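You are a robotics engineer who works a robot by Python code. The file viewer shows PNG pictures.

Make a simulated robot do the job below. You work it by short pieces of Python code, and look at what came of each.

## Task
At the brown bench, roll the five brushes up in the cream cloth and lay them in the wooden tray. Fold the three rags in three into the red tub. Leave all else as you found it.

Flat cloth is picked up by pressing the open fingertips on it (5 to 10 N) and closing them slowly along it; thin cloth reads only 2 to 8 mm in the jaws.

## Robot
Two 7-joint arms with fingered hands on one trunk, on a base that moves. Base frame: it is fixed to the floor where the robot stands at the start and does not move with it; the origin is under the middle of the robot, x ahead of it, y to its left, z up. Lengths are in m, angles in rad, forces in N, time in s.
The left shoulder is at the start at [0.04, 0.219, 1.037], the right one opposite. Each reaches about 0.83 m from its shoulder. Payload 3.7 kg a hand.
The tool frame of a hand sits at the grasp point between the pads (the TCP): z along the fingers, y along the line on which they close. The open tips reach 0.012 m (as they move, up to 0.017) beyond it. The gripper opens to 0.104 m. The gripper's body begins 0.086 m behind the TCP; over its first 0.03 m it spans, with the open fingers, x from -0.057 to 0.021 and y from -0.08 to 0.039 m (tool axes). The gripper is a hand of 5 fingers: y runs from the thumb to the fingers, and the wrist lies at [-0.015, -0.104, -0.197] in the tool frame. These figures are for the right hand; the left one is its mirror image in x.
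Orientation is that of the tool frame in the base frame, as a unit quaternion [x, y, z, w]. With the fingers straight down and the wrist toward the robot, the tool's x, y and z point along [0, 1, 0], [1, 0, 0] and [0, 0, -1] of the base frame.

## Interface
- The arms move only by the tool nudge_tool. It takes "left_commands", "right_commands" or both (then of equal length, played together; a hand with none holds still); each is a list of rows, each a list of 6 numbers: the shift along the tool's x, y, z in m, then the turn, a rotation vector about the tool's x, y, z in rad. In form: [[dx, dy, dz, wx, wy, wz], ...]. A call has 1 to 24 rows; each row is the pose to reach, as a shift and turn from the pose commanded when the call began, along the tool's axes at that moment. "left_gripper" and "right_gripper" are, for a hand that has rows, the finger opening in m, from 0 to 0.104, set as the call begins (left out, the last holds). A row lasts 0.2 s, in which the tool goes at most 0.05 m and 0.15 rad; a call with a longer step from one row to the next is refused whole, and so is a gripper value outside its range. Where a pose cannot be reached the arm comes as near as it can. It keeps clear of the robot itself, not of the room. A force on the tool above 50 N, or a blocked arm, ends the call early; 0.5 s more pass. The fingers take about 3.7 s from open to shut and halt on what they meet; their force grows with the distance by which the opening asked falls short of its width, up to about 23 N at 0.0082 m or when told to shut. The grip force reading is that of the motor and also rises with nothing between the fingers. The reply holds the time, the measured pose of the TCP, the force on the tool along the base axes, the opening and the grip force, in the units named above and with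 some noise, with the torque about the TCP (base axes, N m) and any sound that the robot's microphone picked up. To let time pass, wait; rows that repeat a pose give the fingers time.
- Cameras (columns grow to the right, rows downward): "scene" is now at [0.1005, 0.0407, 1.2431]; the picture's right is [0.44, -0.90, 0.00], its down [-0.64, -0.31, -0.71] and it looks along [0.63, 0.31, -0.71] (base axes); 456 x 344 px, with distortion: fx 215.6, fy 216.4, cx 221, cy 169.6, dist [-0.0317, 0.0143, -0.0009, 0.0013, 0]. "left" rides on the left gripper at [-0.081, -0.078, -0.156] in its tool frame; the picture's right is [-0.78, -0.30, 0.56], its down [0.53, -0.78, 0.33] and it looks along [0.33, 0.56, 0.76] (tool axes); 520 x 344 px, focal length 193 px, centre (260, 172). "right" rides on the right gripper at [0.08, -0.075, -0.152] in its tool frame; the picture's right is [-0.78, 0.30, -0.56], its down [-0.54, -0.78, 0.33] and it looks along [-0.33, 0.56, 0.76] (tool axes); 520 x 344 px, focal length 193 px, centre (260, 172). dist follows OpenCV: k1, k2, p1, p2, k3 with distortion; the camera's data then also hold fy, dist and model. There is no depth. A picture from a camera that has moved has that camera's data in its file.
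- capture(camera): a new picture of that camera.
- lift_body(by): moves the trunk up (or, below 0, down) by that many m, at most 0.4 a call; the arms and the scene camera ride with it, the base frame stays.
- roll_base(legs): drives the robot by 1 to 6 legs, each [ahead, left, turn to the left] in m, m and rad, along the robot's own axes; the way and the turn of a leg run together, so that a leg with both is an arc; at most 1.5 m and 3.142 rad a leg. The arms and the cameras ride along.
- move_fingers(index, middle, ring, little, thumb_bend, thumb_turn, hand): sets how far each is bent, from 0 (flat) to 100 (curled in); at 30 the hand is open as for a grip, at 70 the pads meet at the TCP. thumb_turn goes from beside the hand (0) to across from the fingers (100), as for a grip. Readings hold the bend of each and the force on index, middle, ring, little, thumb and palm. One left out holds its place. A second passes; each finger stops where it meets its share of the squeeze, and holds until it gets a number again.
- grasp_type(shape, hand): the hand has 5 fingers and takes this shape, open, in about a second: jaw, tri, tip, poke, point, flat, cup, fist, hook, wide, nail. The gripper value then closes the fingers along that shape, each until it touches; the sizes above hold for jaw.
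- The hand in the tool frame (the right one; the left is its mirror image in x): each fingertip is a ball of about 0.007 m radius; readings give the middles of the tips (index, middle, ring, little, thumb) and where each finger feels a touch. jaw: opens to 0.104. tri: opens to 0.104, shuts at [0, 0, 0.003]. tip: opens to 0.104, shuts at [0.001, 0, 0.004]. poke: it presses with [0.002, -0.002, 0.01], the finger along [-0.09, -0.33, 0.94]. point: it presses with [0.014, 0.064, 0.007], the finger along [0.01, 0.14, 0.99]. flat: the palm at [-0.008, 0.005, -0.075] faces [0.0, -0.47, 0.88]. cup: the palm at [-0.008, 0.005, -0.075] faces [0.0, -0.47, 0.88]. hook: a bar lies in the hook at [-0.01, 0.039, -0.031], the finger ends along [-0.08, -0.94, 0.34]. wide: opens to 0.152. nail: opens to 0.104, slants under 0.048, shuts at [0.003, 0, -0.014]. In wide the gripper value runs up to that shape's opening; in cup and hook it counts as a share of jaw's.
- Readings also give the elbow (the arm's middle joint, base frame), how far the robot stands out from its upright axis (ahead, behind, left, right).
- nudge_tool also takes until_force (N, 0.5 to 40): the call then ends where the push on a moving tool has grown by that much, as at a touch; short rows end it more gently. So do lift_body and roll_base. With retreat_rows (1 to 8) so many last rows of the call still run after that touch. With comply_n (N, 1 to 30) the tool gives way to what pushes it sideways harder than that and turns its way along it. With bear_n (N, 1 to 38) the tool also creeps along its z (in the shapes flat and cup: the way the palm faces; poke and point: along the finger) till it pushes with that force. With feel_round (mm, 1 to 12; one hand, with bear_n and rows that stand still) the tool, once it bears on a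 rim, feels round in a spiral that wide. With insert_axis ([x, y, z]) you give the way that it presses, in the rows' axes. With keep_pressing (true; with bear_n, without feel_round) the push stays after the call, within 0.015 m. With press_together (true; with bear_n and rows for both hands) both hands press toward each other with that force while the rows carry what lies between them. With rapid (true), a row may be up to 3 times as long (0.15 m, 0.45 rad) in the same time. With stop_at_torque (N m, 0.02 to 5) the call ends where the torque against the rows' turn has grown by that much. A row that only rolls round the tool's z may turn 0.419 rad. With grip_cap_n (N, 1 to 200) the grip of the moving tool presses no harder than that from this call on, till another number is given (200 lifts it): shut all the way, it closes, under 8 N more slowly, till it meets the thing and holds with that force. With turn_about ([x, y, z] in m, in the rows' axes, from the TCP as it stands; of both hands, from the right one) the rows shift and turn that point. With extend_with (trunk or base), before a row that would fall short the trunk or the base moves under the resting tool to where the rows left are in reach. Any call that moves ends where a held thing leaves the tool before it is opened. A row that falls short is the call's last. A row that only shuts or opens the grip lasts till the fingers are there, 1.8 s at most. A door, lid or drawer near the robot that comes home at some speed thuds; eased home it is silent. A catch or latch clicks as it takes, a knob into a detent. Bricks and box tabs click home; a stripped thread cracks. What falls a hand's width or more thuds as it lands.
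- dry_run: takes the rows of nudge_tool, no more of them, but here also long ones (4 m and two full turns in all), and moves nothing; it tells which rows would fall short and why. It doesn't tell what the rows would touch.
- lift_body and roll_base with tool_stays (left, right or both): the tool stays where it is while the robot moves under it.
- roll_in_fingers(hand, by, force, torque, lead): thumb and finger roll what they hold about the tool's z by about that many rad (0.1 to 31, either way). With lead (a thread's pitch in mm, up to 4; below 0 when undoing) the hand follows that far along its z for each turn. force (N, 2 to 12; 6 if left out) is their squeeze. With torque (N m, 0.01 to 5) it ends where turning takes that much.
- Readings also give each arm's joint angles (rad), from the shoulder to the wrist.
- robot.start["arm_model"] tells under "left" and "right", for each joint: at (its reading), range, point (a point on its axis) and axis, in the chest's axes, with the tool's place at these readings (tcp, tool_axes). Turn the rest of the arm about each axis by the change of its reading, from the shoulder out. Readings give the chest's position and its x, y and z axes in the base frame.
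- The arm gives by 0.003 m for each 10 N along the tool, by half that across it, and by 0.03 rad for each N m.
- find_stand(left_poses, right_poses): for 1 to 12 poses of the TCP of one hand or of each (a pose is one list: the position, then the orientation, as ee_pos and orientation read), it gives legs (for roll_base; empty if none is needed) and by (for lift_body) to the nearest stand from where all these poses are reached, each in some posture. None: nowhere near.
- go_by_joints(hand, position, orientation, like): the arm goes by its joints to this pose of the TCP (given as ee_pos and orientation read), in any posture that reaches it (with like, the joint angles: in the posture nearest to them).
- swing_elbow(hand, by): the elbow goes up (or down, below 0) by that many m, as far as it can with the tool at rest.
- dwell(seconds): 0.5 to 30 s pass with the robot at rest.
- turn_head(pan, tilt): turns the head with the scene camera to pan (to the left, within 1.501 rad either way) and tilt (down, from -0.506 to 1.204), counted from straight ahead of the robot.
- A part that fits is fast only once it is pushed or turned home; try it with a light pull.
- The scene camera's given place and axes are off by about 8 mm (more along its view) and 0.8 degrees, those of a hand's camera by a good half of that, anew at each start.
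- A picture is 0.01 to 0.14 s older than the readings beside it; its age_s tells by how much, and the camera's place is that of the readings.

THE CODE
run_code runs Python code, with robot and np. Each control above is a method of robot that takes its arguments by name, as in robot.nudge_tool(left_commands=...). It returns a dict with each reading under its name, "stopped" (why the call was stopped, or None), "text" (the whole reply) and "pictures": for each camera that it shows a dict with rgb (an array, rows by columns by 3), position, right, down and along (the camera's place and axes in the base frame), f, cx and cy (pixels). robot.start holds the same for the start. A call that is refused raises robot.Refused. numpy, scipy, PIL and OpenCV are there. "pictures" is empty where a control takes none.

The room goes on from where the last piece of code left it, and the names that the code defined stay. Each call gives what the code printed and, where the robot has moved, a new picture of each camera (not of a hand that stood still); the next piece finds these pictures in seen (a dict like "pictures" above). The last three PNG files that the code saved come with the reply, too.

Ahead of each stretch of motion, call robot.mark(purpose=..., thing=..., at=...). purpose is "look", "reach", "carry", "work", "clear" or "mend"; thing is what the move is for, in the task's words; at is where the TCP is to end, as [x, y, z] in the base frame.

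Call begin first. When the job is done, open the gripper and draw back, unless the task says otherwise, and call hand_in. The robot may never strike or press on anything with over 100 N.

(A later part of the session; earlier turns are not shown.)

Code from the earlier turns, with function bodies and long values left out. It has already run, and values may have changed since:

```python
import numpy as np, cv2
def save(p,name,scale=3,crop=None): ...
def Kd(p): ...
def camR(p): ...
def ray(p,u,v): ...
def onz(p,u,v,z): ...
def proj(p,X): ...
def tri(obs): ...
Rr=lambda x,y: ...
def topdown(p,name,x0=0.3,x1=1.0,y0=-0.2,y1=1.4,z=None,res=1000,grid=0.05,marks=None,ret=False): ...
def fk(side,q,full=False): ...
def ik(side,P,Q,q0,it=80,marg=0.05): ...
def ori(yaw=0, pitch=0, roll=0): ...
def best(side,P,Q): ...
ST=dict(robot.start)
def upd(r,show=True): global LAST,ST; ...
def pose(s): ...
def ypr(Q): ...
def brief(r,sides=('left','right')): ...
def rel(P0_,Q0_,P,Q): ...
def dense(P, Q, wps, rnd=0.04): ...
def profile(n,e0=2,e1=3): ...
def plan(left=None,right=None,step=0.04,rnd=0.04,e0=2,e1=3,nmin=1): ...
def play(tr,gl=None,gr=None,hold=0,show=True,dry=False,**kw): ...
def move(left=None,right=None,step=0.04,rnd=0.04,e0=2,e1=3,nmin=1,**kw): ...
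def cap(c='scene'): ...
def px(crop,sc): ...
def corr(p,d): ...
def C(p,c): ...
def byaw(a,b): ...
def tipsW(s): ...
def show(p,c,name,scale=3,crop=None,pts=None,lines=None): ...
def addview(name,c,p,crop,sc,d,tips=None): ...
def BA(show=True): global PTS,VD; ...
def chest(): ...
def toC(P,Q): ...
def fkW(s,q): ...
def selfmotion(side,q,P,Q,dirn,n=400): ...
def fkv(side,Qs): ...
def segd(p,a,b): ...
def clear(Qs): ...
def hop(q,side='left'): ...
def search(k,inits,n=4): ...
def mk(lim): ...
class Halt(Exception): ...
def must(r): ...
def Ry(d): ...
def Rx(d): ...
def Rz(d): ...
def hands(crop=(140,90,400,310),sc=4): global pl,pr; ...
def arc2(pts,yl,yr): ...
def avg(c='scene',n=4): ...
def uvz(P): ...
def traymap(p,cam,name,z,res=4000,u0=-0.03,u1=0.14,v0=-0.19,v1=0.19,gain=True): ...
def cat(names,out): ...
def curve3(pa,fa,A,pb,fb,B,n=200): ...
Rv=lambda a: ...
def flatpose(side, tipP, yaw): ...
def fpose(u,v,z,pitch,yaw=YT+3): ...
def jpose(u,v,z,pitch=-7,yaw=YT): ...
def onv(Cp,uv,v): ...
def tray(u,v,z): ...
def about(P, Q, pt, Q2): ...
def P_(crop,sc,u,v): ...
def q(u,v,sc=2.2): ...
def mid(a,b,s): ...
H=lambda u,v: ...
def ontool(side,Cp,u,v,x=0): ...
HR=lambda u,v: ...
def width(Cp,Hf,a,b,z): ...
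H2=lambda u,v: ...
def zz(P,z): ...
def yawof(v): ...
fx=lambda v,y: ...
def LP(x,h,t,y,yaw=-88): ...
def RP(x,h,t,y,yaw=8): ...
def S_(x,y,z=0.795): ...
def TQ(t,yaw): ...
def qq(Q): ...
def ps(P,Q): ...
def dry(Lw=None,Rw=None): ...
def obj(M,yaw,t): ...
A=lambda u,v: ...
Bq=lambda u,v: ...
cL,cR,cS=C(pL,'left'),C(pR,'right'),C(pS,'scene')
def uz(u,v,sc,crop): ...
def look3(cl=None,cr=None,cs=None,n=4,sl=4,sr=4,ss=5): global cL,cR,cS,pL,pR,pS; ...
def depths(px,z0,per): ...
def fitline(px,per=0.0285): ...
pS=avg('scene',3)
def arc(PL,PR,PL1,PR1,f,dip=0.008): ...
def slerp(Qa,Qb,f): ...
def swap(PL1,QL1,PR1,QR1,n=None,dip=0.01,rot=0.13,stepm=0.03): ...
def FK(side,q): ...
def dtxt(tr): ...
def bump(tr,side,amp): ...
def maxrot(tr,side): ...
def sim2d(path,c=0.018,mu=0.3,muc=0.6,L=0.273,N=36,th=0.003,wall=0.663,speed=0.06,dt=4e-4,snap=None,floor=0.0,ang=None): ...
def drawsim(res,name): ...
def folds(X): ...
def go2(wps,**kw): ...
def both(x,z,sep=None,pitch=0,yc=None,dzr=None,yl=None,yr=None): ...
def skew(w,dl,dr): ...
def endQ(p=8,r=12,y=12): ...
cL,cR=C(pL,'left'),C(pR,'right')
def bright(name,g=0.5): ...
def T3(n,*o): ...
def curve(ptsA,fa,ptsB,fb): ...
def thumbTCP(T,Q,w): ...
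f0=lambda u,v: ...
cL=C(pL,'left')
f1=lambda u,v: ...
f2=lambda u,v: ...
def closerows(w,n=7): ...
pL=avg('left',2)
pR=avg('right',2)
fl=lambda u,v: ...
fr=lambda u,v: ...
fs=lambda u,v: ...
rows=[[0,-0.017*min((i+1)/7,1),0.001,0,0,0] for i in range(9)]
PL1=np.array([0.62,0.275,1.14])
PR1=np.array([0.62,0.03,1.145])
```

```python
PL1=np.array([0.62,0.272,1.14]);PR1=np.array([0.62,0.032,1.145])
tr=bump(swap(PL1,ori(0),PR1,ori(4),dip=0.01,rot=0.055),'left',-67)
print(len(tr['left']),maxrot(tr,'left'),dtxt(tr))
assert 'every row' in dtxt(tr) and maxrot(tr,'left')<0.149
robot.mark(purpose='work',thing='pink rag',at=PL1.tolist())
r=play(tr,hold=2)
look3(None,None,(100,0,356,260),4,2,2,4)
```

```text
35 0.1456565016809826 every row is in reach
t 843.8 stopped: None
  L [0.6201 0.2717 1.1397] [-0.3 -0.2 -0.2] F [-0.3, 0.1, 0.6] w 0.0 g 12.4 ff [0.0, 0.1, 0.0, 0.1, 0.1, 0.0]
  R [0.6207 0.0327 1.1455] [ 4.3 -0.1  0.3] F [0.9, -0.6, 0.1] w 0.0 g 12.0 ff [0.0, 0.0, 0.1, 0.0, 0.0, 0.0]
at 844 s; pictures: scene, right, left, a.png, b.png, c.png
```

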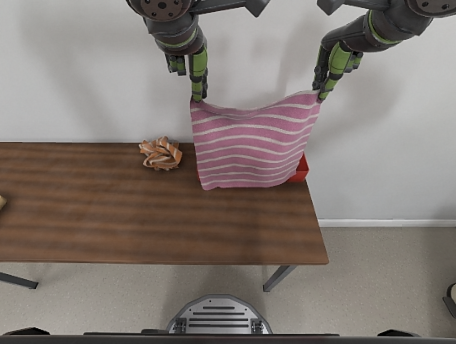

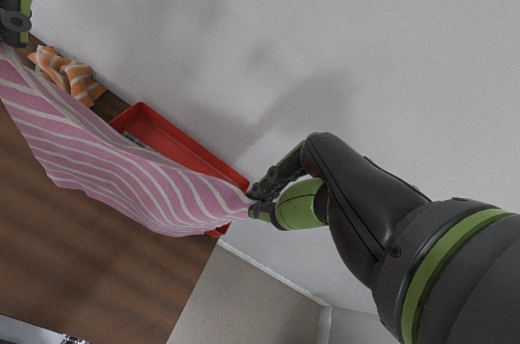

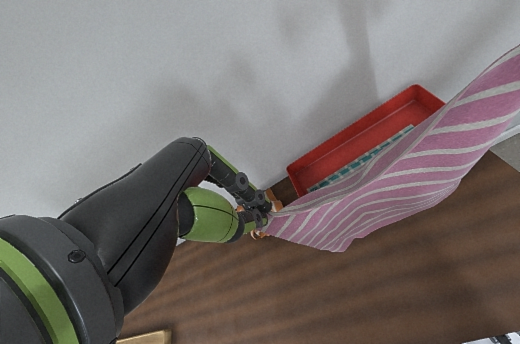

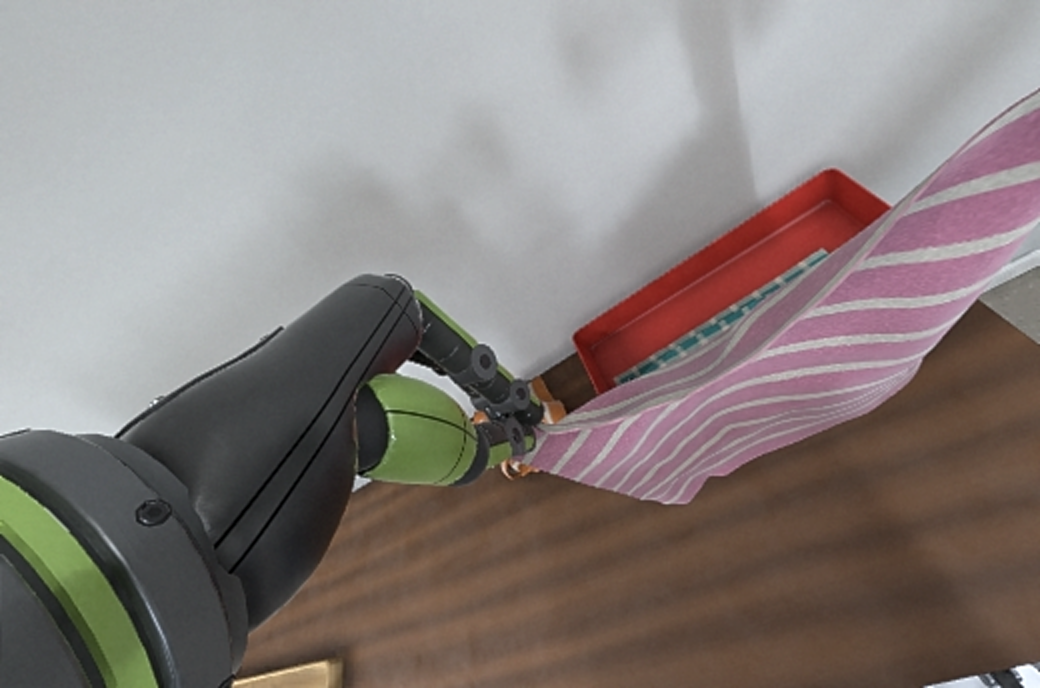

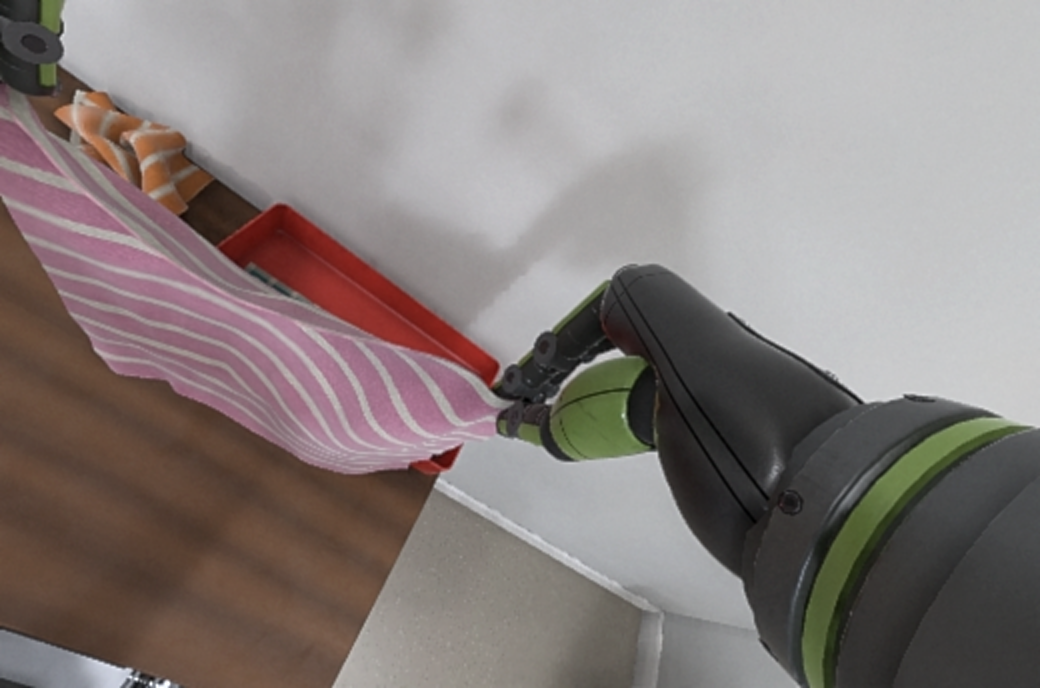

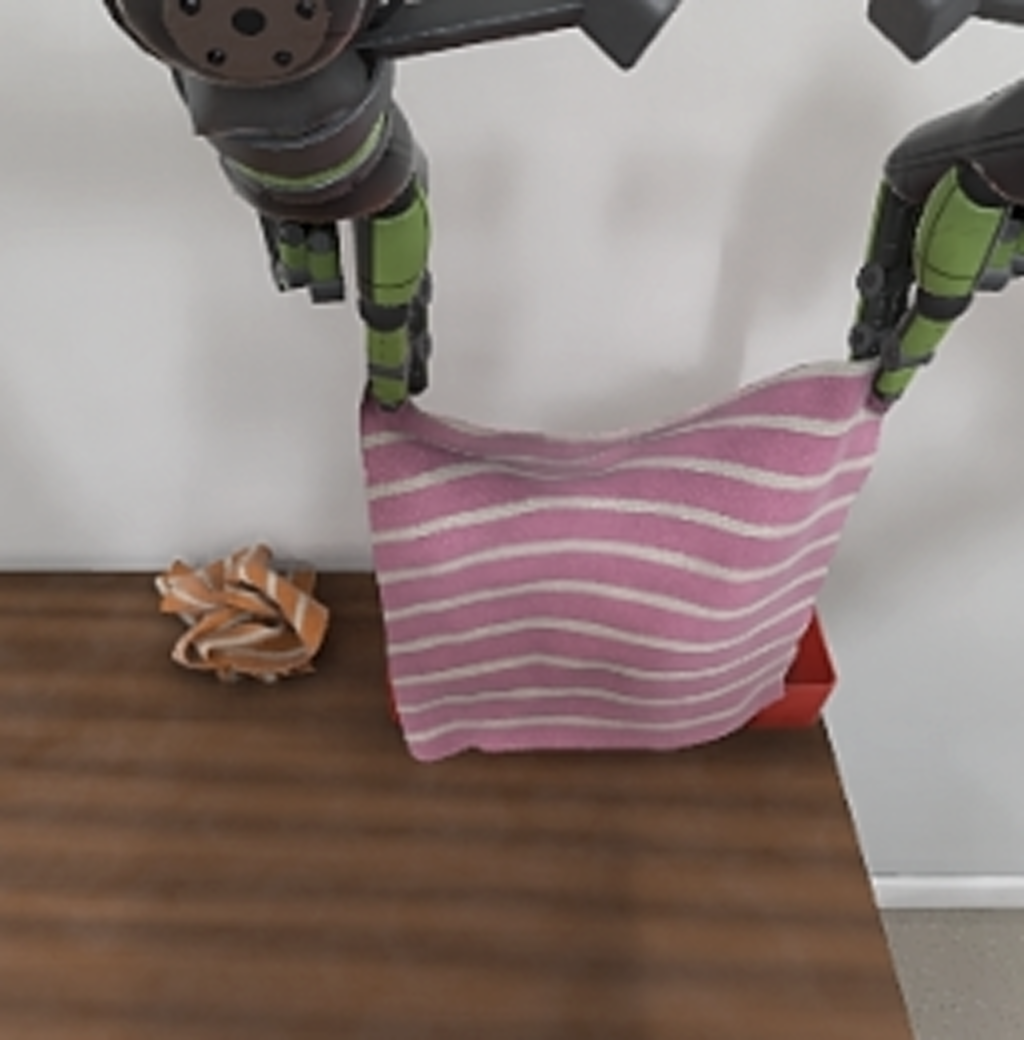

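```python
fS=lambda u,v:(cS,*uz(u,v,4,(100,0)))
fL=lambda u,v:(cL,*uz(u,v,2,(0,0)))
fR=lambda u,v:(cR,*uz(u,v,2,(0,0)))
T3('BL',fS(415,757),fL(687,503),fR(112,372))
T3('BL',fL(687,503),fR(112,372))
T3('BR',fS(783,698),fR(462,444))
T3('BR',fS(783,698),fL(920,365))
show(pL,'left','a.png',5,(250,100,520,270));show(pR,'right','b.png',4,(0,20,280,260));show(pS,'scene','c.png',7,(180,75,335,200))
```

```text
BL [0.5841 0.2719 0.8465] [0.0062, 0.0011, 0.0067]
BL [0.5873 0.2805 0.8033] [0.0021, 0.0021]
BR [ 0.746  -0.0814  0.7073] [0.0177, 0.0177]
BR [0.5982 0.0419 0.9056] [0.018, 0.018]
at 844 s; pictures: a.png, b.png, c.png
```

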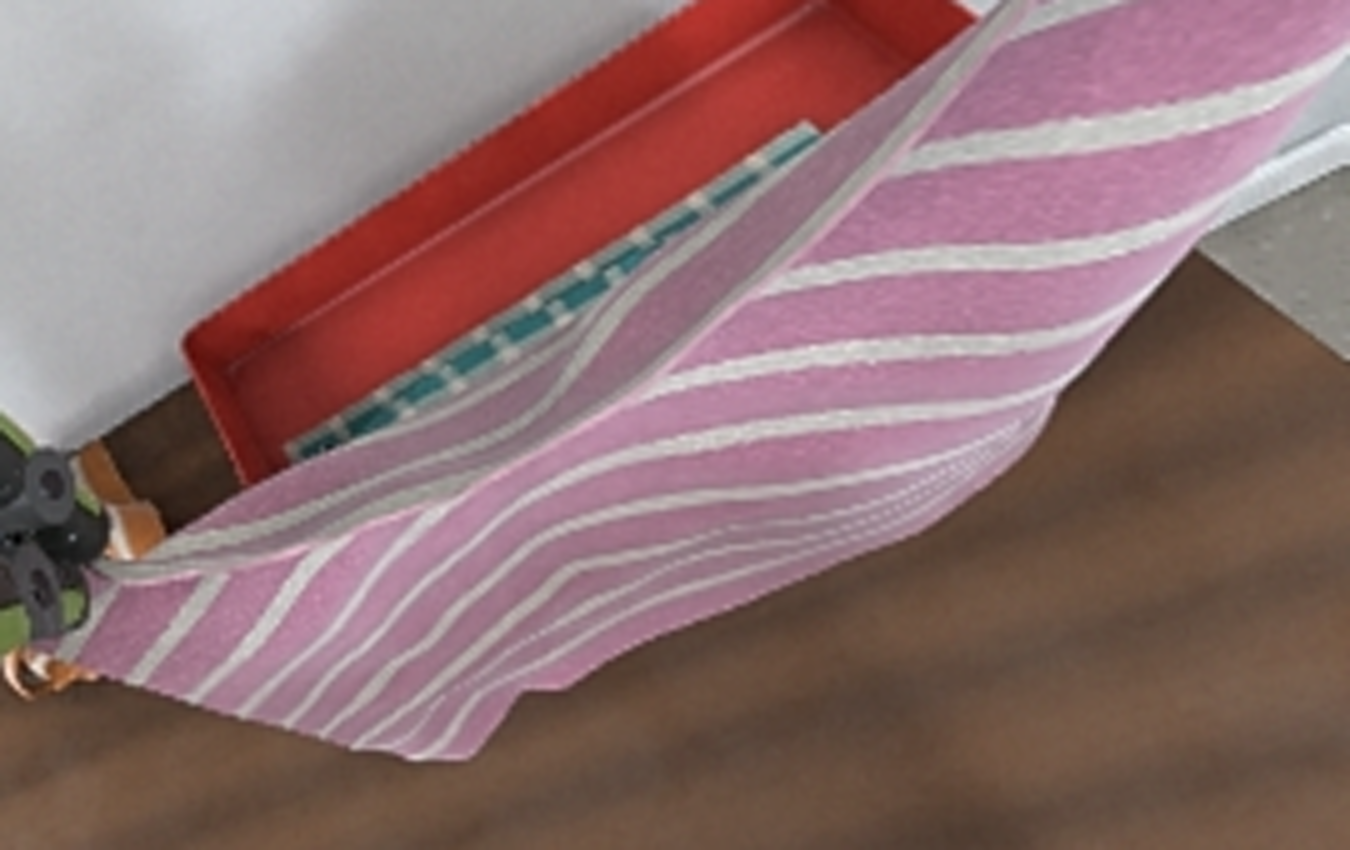

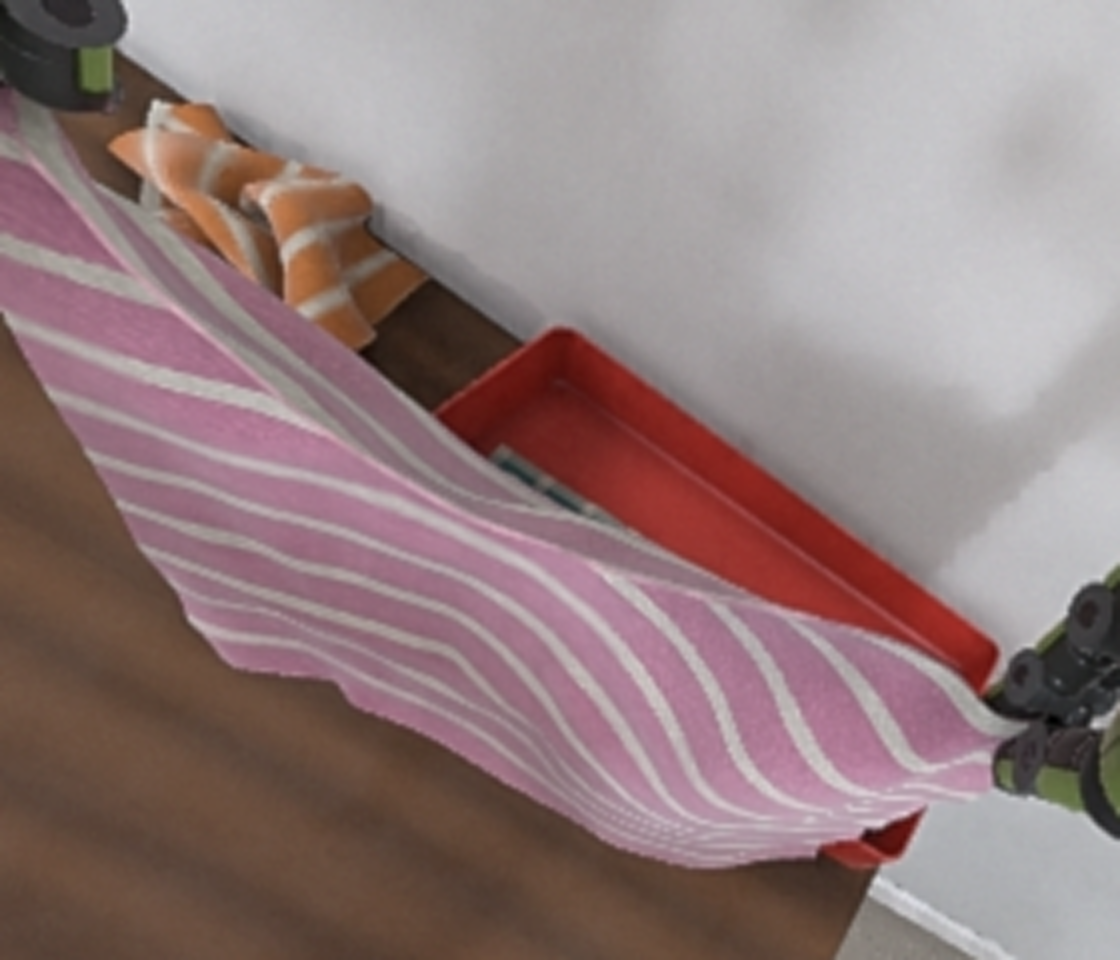

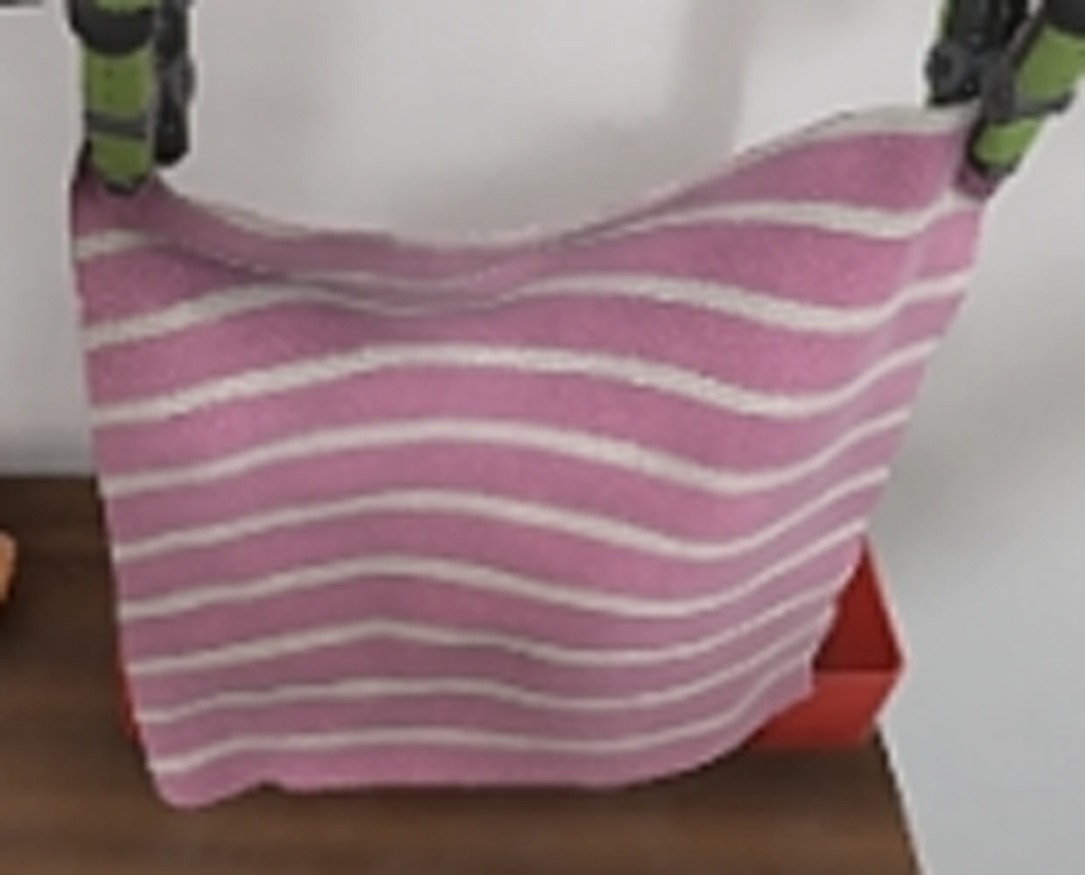

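```python
fS=lambda u,v:(cS,*uz(u,v,7,(180,75)))
fL=lambda u,v:(cL,*uz(u,v,5,(250,100)))
fR=lambda u,v:(cR,*uz(u,v,4,(0,20)))
S=[(200,210),(260,230),(350,235),(450,245),(550,238),(650,205),(750,150),(850,110),(920,102)]
Lp=[(105,578),(200,572),(300,548),(400,515),(500,470),(600,410),(700,340),(800,258),(900,160),(1000,40)]
Rp=[(20,130),(100,240),(200,345),(300,420),(400,480),(500,535),(600,565),(700,592),(800,615),(900,642),(960,680),(1000,725)]
print('S-L');curve(S,fS,Lp,fL)
print('S-R');curve(S,fS,Rp,fR)
# left side hem stripe ends
Ss=[(75,248),(82,338),(92,415),(103,488),(113,552),(120,613),(128,668),(140,718),(160,768),(170,803)]
Ls=[(65,655),(133,680),(193,700),(243,715),(288,725),(320,737),(355,745),(385,752),(420,757),(470,760)]
for a,b in zip(Ss,Ls):T3('',fS(*a),fL(*b))
```

```text
S-L
   (200, 210) [0.6081 0.2523 1.1206] 0.0001 0.72
   (260, 230) [0.6035 0.2352 1.1172] 0.0001 1.66
   (350, 235) [0.5973 0.2103 1.1203] 0.0001 2.92
   (450, 245) [0.5969 0.1824 1.1174] 0.0001 4.45
   (550, 238) [0.5995 0.1543 1.118 ] 0.0001 6.02
   (650, 205) [0.6039 0.1271 1.1259] 0.0 7.65
   (750, 150) [0.6088 0.1045 1.139 ] 0.003 9.0
   (850, 110) [0.6044 0.0954 1.1499] 0.0162 9.0
   (920, 102) [0.6017 0.088  1.153 ] 0.0246 9.0
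S-R
   (200, 210) [0.6066 0.2522 1.1217] 0.0001 0.48
   (260, 230) [0.6007 0.2353 1.1194] 0.0001 1.29
   (350, 235) [0.5944 0.2104 1.1224] 0.0 2.32
   (450, 245) [0.5951 0.1824 1.1187] 0.0001 3.83
   (550, 238) [0.5977 0.1547 1.1194] 0.0001 5.19
   (650, 205) [0.606  0.1267 1.1245] 0.0001 6.62
   (750, 150) [0.6107 0.1011 1.1389] 0.0001 7.87
   (850, 110) [0.6166 0.0748 1.1477] 0.0001 9.12
   (920, 102) [0.6146 0.0576 1.1516] 0.0 10.23
 [0.6099 0.2892 1.1063] [0.0001, 0.0001]
 [0.6072 0.2904 1.0754] [0.0003, 0.0003]
 [0.6038 0.2898 1.0469] [0.0002, 0.0002]
 [0.6013 0.2893 1.017 ] [0.0006, 0.0006]
 [0.5993 0.2883 0.9874] [0.0004, 0.0004]
 [0.5971 0.289  0.9576] [0.0013, 0.0013]
 [0.5949 0.2882 0.9277] [0.001, 0.001]
 [0.5925 0.2863 0.8994] [0.0017, 0.0017]
 [0.5894 0.2812 0.8698] [0.0027, 0.0027]
 [0.5846 0.2735 0.8484] [0.0022, 0.0022]
at 844 s; pictures: none, as the robot has not moved
```

```python
YC=0.128;SEP=0.253;DZR=-0.003;YL=2;YR=4
wps=[both(0.66,1.158,sep=0.248,yc=0.142),both(0.735,1.16,pitch=6),both(0.755,1.135,pitch=10)]
print(dtxt(plan([w[0] for w in wps],[w[1] for w in wps],0.02)))
robot.mark(purpose='carry',thing='pink rag',at=wps[-1][0][0].tolist())
r=go2(wps,step=0.016,hold=4)
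look3((200,60,520,300),(0,40,320,300),(170,70,340,200),4,4,4,7)
```

```text
every row is in reach
t 847.1 stopped: None
  L [0.7553 0.2551 1.1354] [ 2.2  9.9 -0. ] F [-0.1, -0.6, 0.7] w 0.0 g 12.1 ff [0.1, 0.0, 0.1, 0.0, 0.0, 0.1]
  R [0.7549 0.0014 1.1325] [ 3.8 10.3 -0.9] F [0.9, -0.5, 0.2] w 0.0 g 12.0 ff [0.0, 0.1, 0.0, 0.1, 0.0, 0.0]
at 847 s; pictures: scene, right, left, a.png, b.png, c.png
```

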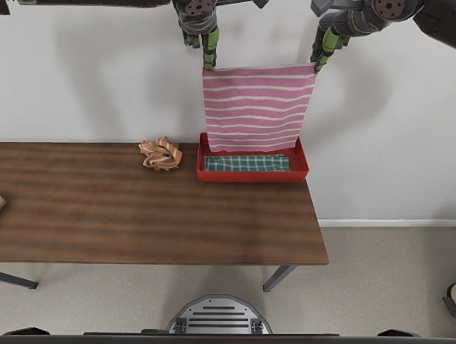

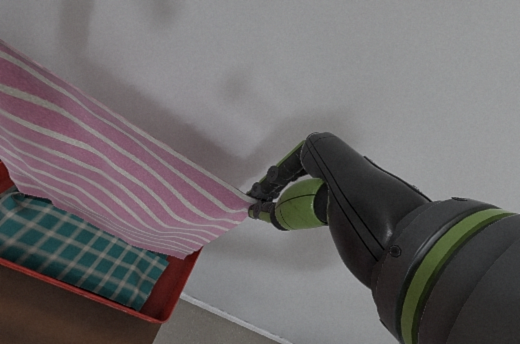

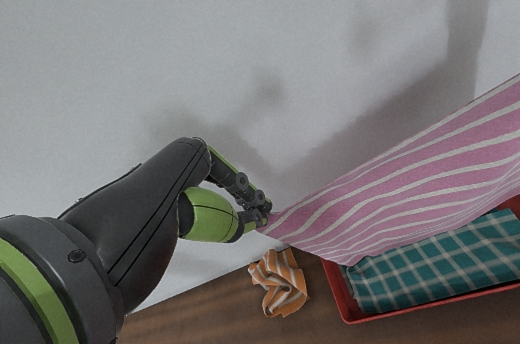

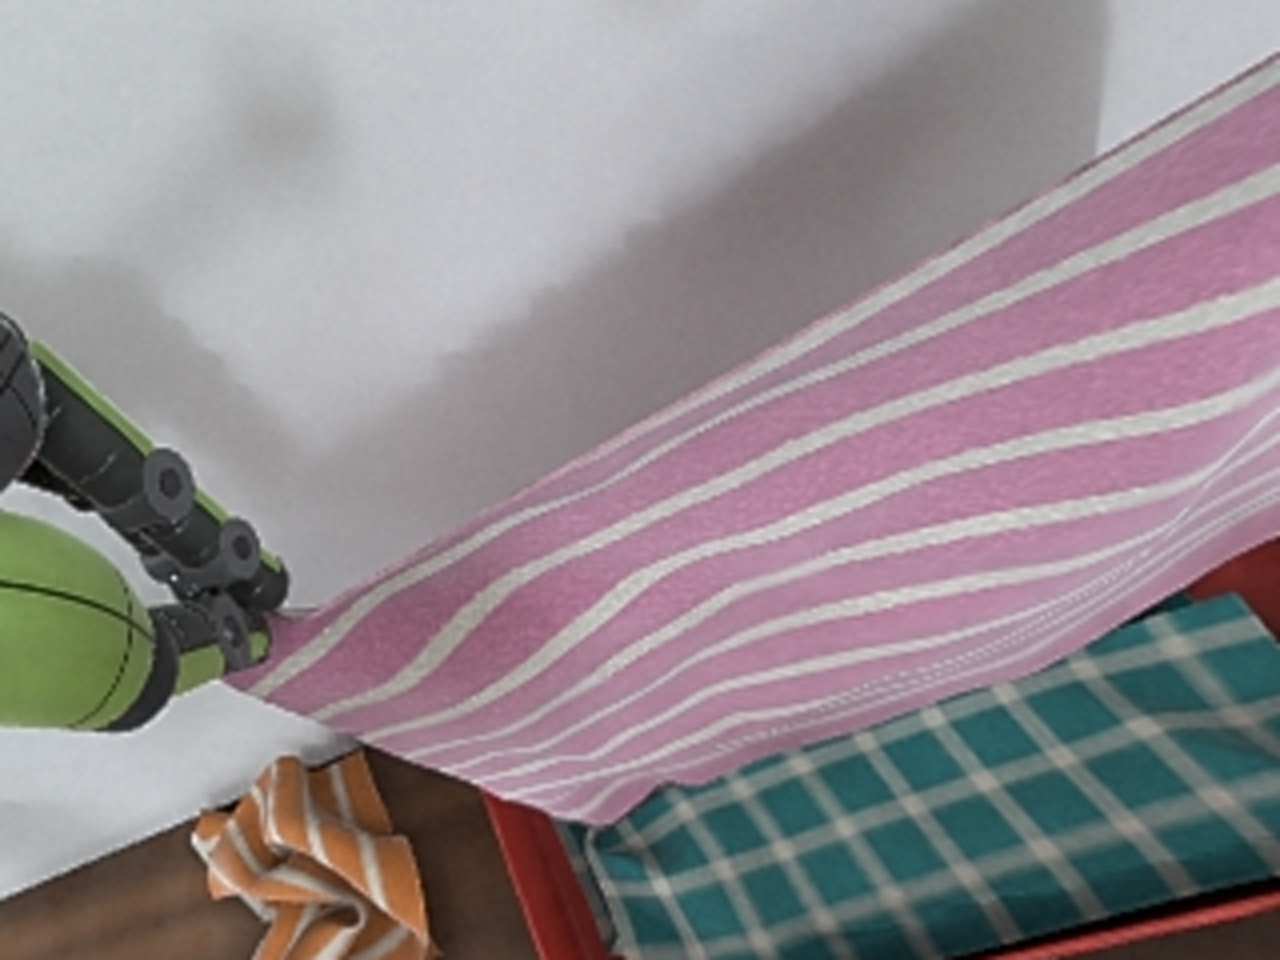

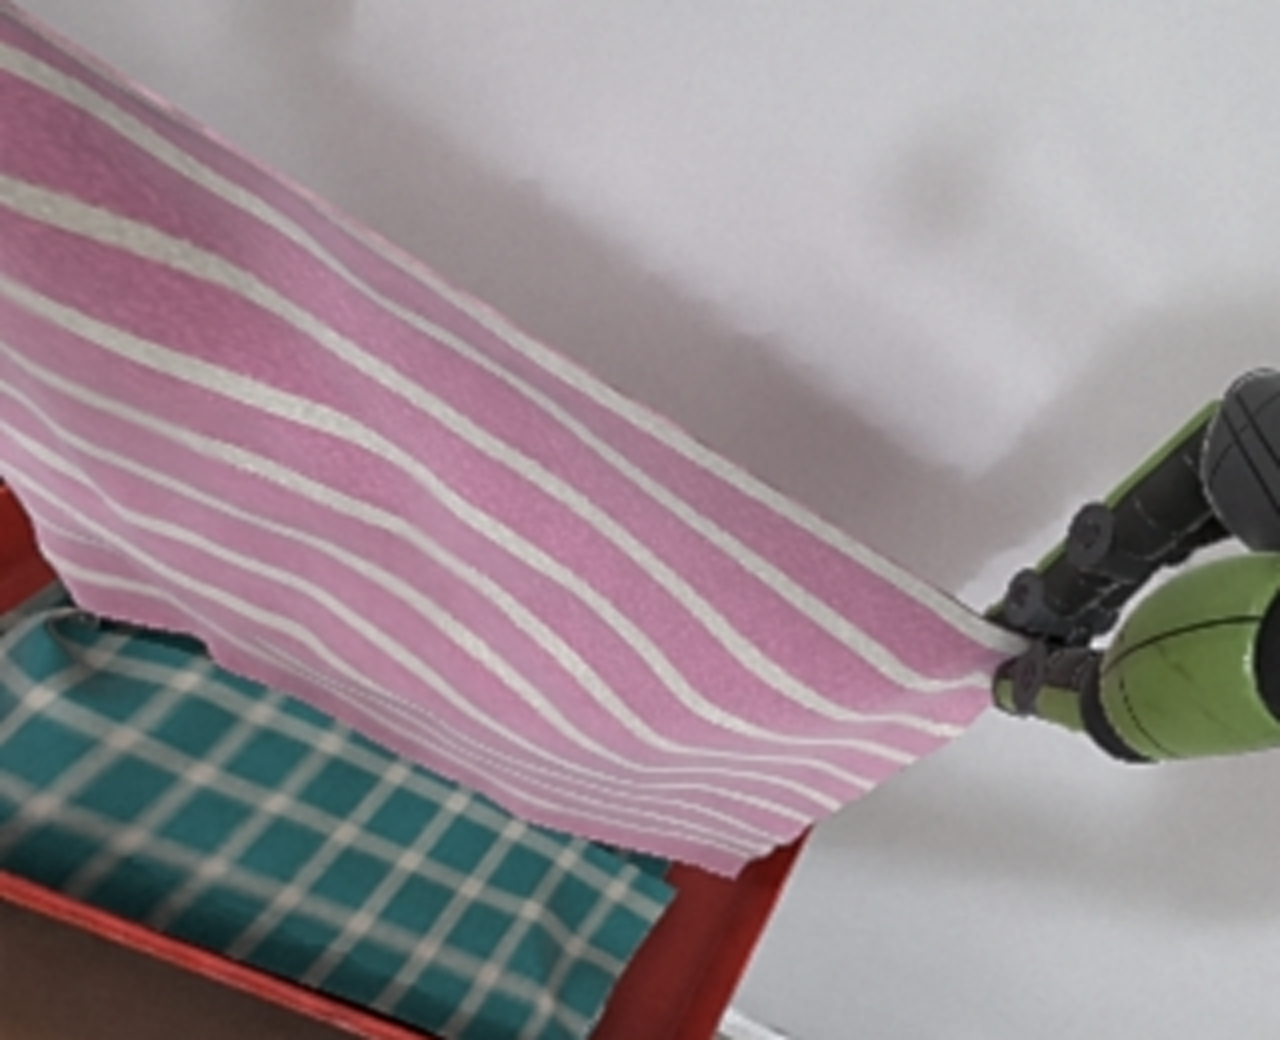

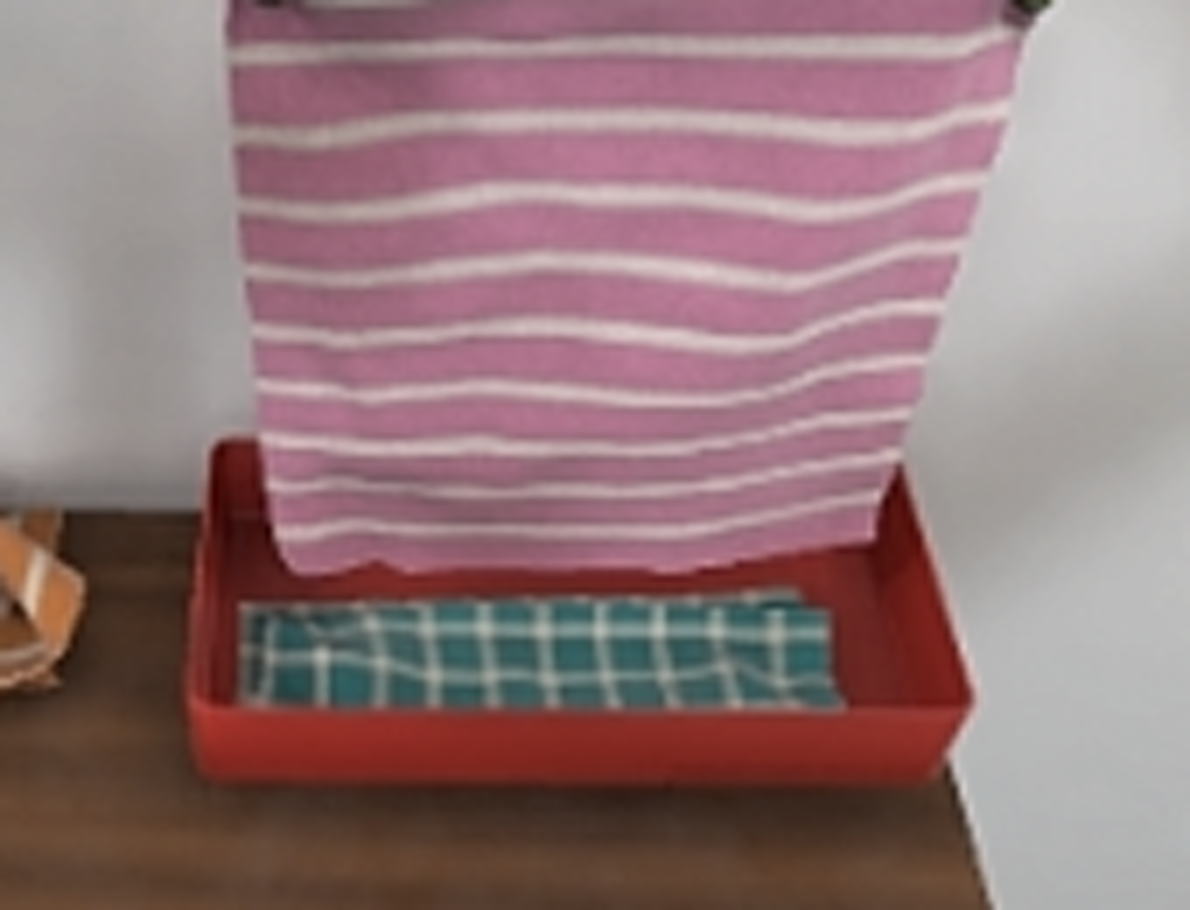

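```python
fS=lambda u,v:(cS,*uz(u,v,7,(170,70)))
fL=lambda u,v:(cL,*uz(u,v,4,(200,60)))
fR=lambda u,v:(cR,*uz(u,v,4,(0,40)))
T3('BR',fS(875,541),fR(738,877))
T3('BL',fS(298,574),fL(602,823),fR(80,609))
T3('notch',fS(378,563),fL(665,785),fR(200,637))
Sb=[(330,573),(410,572),(480,568),(560,570),(640,574),(700,571),(760,560),(820,549)]
Rb=[(80,609),(140,626),(200,637),(220,667),(300,700),(400,755),(480,800),(530,823),(600,842),(660,858),(738,877)]
print('bottom');curve(Sb,fS,Rb,fR)
print('right side')
for a,b in zip([(1008,108),(985,180),(962,245),(942,305),(925,360),(908,412),(897,455),(878,495)],[(958,733),(912,760),(873,785),(838,805),(808,822),(790,835),(775,845),(755,857)]):T3('',fS(*a),fR(*b))
print('left side')
for a,b in zip([(232,57),(236,135),(241,205),(246,270),(252,330),(258,385),(263,438),(270,487),(280,535)],[(255,695),(313,720),(358,738),(402,755),(440,770),(475,785),(505,797),(540,806),(578,820)]):T3('',fS(*a),fL(*b))
```

```text
BR [ 0.7582 -0.0246  0.8464] [0.0007, 0.0007]
BL [0.7418 0.2553 0.837 ] [0.0015, 0.0034, 0.0048]
notch [0.7489 0.2191 0.8391] [0.0015, 0.0031, 0.0022]
bottom
   (330, 573) [0.7378 0.2407 0.8441] 0.0001 0.54
   (410, 572) [0.7398 0.2022 0.8427] 0.0001 3.04
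   (480, 568) [0.7413 0.1689 0.8443] 0.0001 4.11
   (560, 570) [0.74   0.1304 0.8444] 0.0002 5.02
   (640, 574) [0.7383 0.0925 0.8439] 0.0002 6.05
   (700, 571) [0.7405 0.0633 0.8438] 0.0 7.26
   (760, 560) [0.7453 0.0345 0.8466] 0.0002 8.23
   (820, 549) [0.751  0.0049 0.8484] 0.0001 9.23
right side
 [ 0.7559 -0.0095  1.0763] [0.0003, 0.0003]
 [ 0.7562 -0.0108  1.0463] [0.0005, 0.0005]
 [ 0.7555 -0.0114  1.0176] [0.0, 0.0]
 [ 0.7551 -0.012   0.9888] [0.0001, 0.0001]
 [ 0.7549 -0.013   0.9605] [0.0005, 0.0005]
 [ 0.759  -0.0169  0.9278] [0.0003, 0.0003]
 [ 0.762  -0.0206  0.8993] [0.0002, 0.0002]
 [ 0.7618 -0.0201  0.8738] [0.0014, 0.0014]
left side
 [0.7473 0.2725 1.0994] [0.0007, 0.0007]
 [0.7477 0.273  1.069 ] [0.0008, 0.0008]
 [0.749  0.2736 1.0391] [0.0015, 0.0015]
 [0.7495 0.2733 1.0089] [0.0013, 0.0013]
 [0.7496 0.2725 0.9793] [0.0014, 0.0014]
 [0.7486 0.2713 0.9508] [0.0012, 0.0012]
 [0.7486 0.2706 0.9206] [0.0013, 0.0013]
 [0.7486 0.2677 0.89  ] [0.0001, 0.0001]
 [0.7449 0.2626 0.8617] [0.0016, 0.0016]
at 847 s; pictures: none, as the robot has not moved
```

```python
YC=0.128;SEP=0.253;DZR=-0.007
wps=[both(0.790,1.106,pitch=21),both(0.782,1.087,pitch=18),both(0.753,1.069,pitch=8),both(0.700,1.001,pitch=-8)]
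print(dtxt(plan([w[0] for w in wps],[w[1] for w in wps],0.02,rnd=0.01)))
tr=plan([w[0] for w in wps],[w[1] for w in wps],0.009,rnd=0.012);print(len(tr['left']),maxrot(tr,'left'),maxrot(tr,'right'))
robot.mark(purpose='work',thing='pink rag',at=wps[-1][0][0].tolist())
r=play(tr,hold=2)
look3((200,60,520,344),(0,40,320,344),(170,70,340,200),4,4,4,7)
```

```text
every row is in reach
28 0.02615776440315692 0.0259537203234588
t 854.2 stopped: None
  L [0.7001 0.2541 1.0013] [ 2.2 -7.8  0.5] F [-0.3, 0.4, 0.6] w 0.0 g 11.6 ff [0.1, 0.0, 0.0, 0.0, 0.1, 0.1]
  R [0.6995 0.0011 0.9938] [ 4.  -8.   0.7] F [1.0, -0.1, 0.2] w 0.0 g 12.0 ff [0.1, 0.0, 0.0, 0.0, 0.1, 0.0]
at 854 s; pictures: scene, right, left, a.png, b.png, c.png
```

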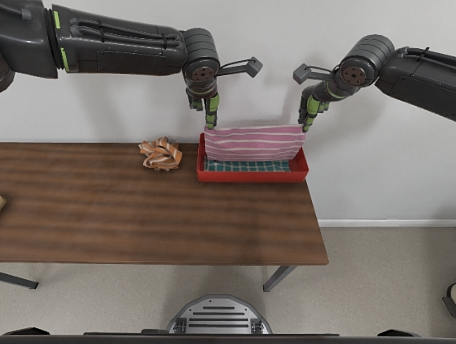

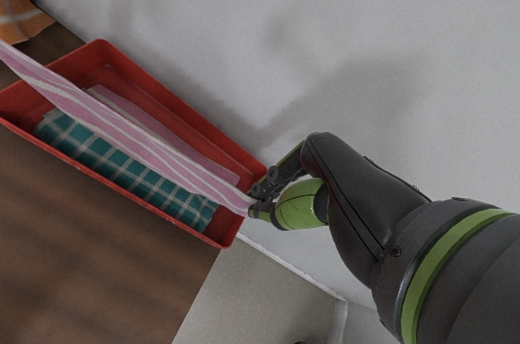

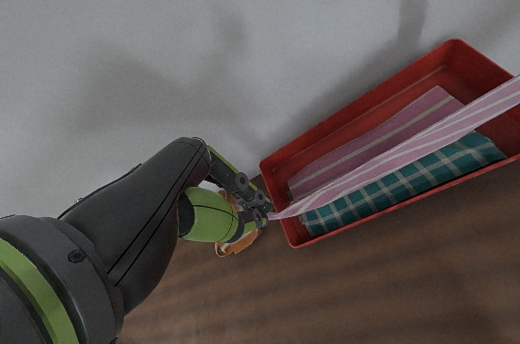

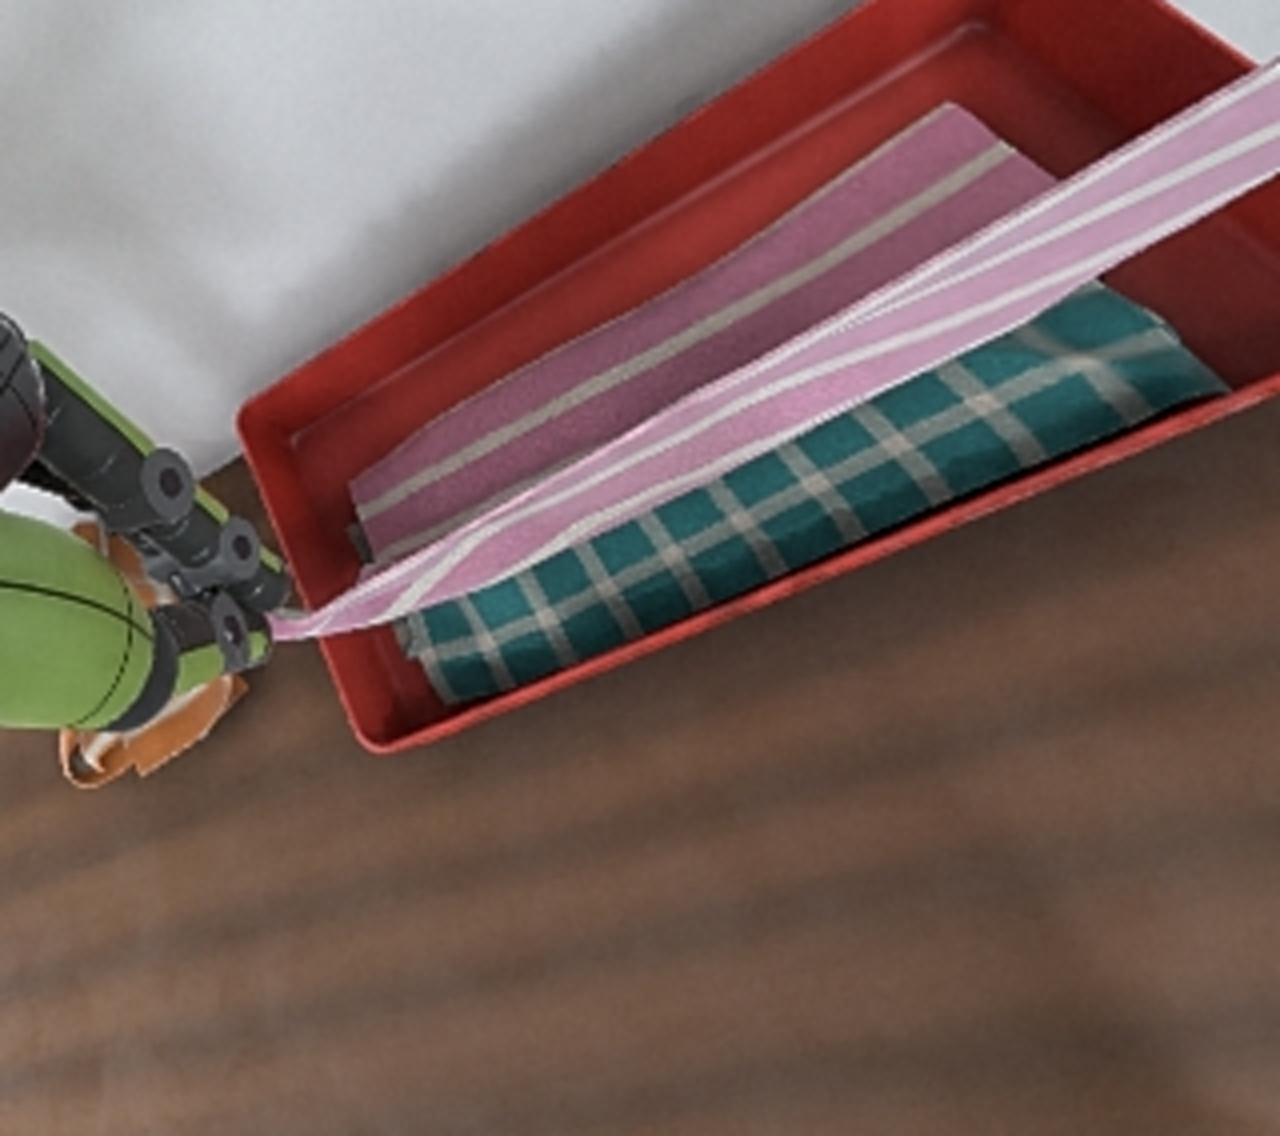

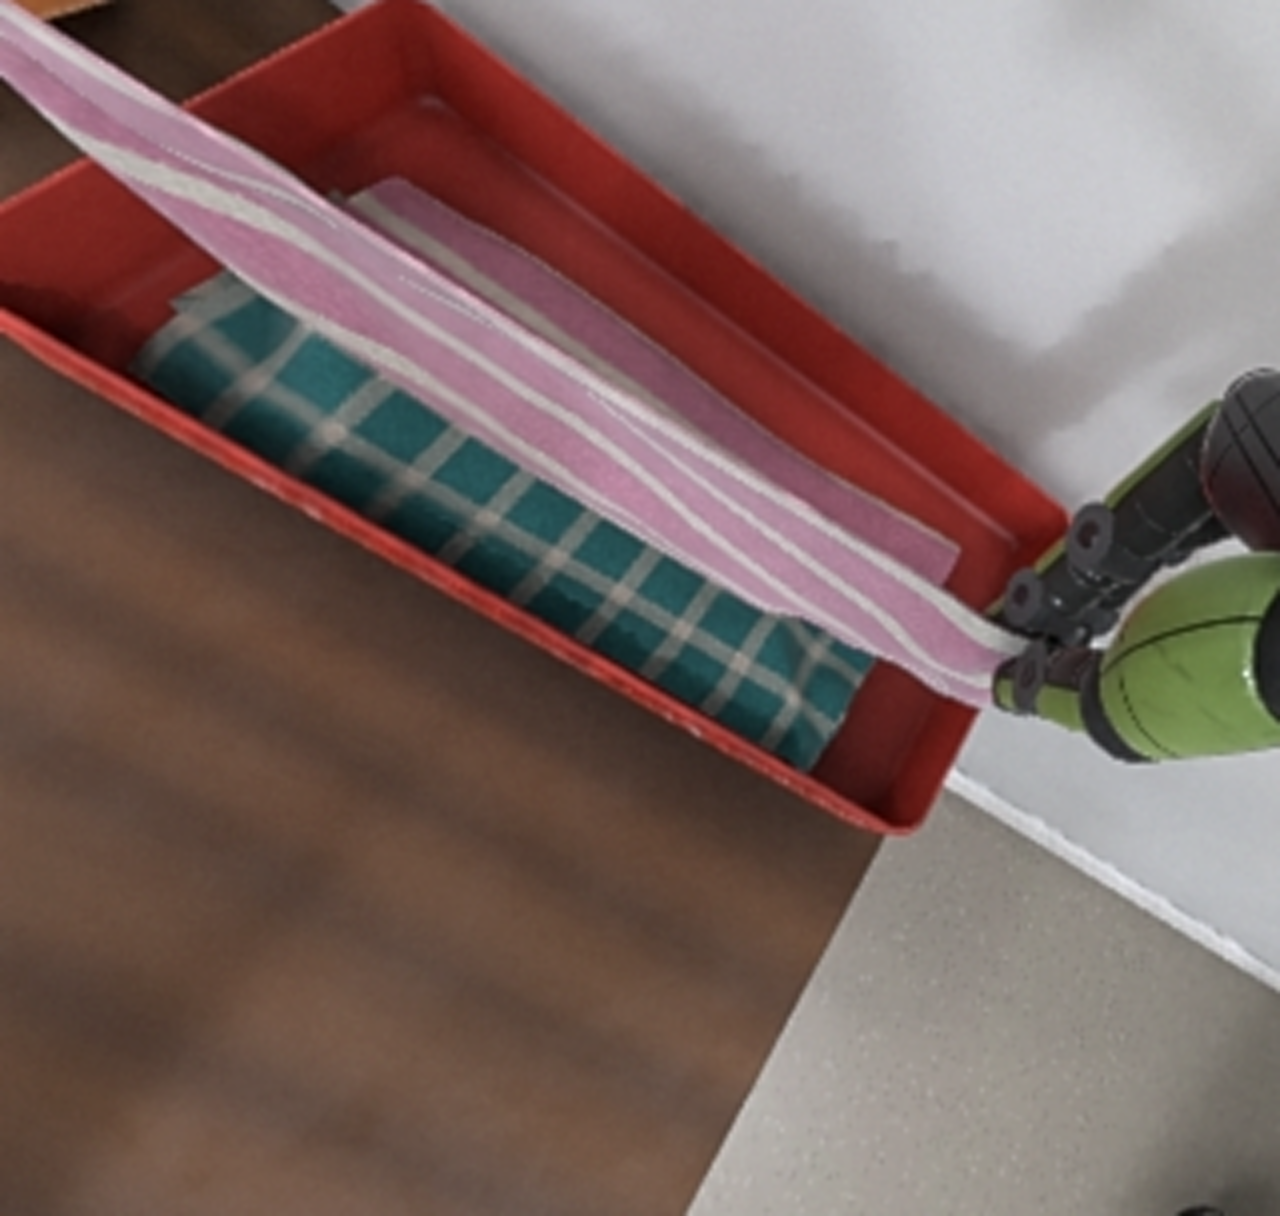

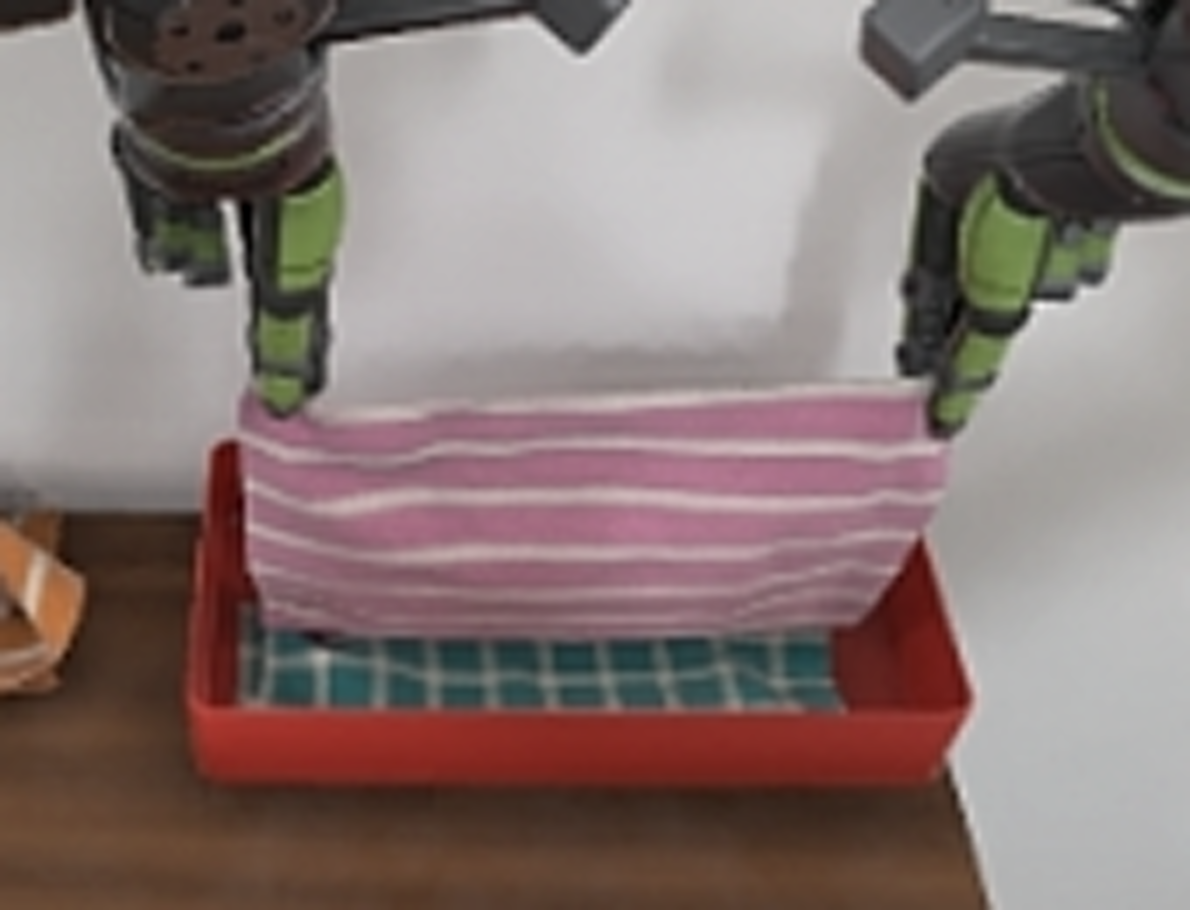

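```python
fS=lambda u,v:(cS,*uz(u,v,7,(170,70)))
fL=lambda u,v:(cL,*uz(u,v,4,(200,60)))
fR=lambda u,v:(cR,*uz(u,v,4,(0,40)))
T3('hemR',fL(950,102),fR(960,547))
T3('hemL',fL(350,483),fR(400,177))
for p in [(430,428),(550,352),(700,272),(850,170)]:print(onz(*fL(*p),0.797).round(4))
for p in [(500,237),(600,305),(700,382),(800,455)]:print(onz(*fR(*p),0.797).round(4))
```

```text
hemR [ 0.8008 -0.0164  0.7912] [0.0001, 0.0001]
hemL [0.788  0.2753 0.7907] [0.0026, 0.0026]
[0.7919 0.2239 0.797 ]
[0.794  0.1581 0.797 ]
[0.7903 0.0897 0.797 ]
[0.7953 0.0252 0.797 ]
[0.7872 0.2319 0.797 ]
[0.789  0.1862 0.797 ]
[0.7873 0.1339 0.797 ]
[0.7871 0.0782 0.797 ]
at 854 s; pictures: none, as the robot has not moved
```

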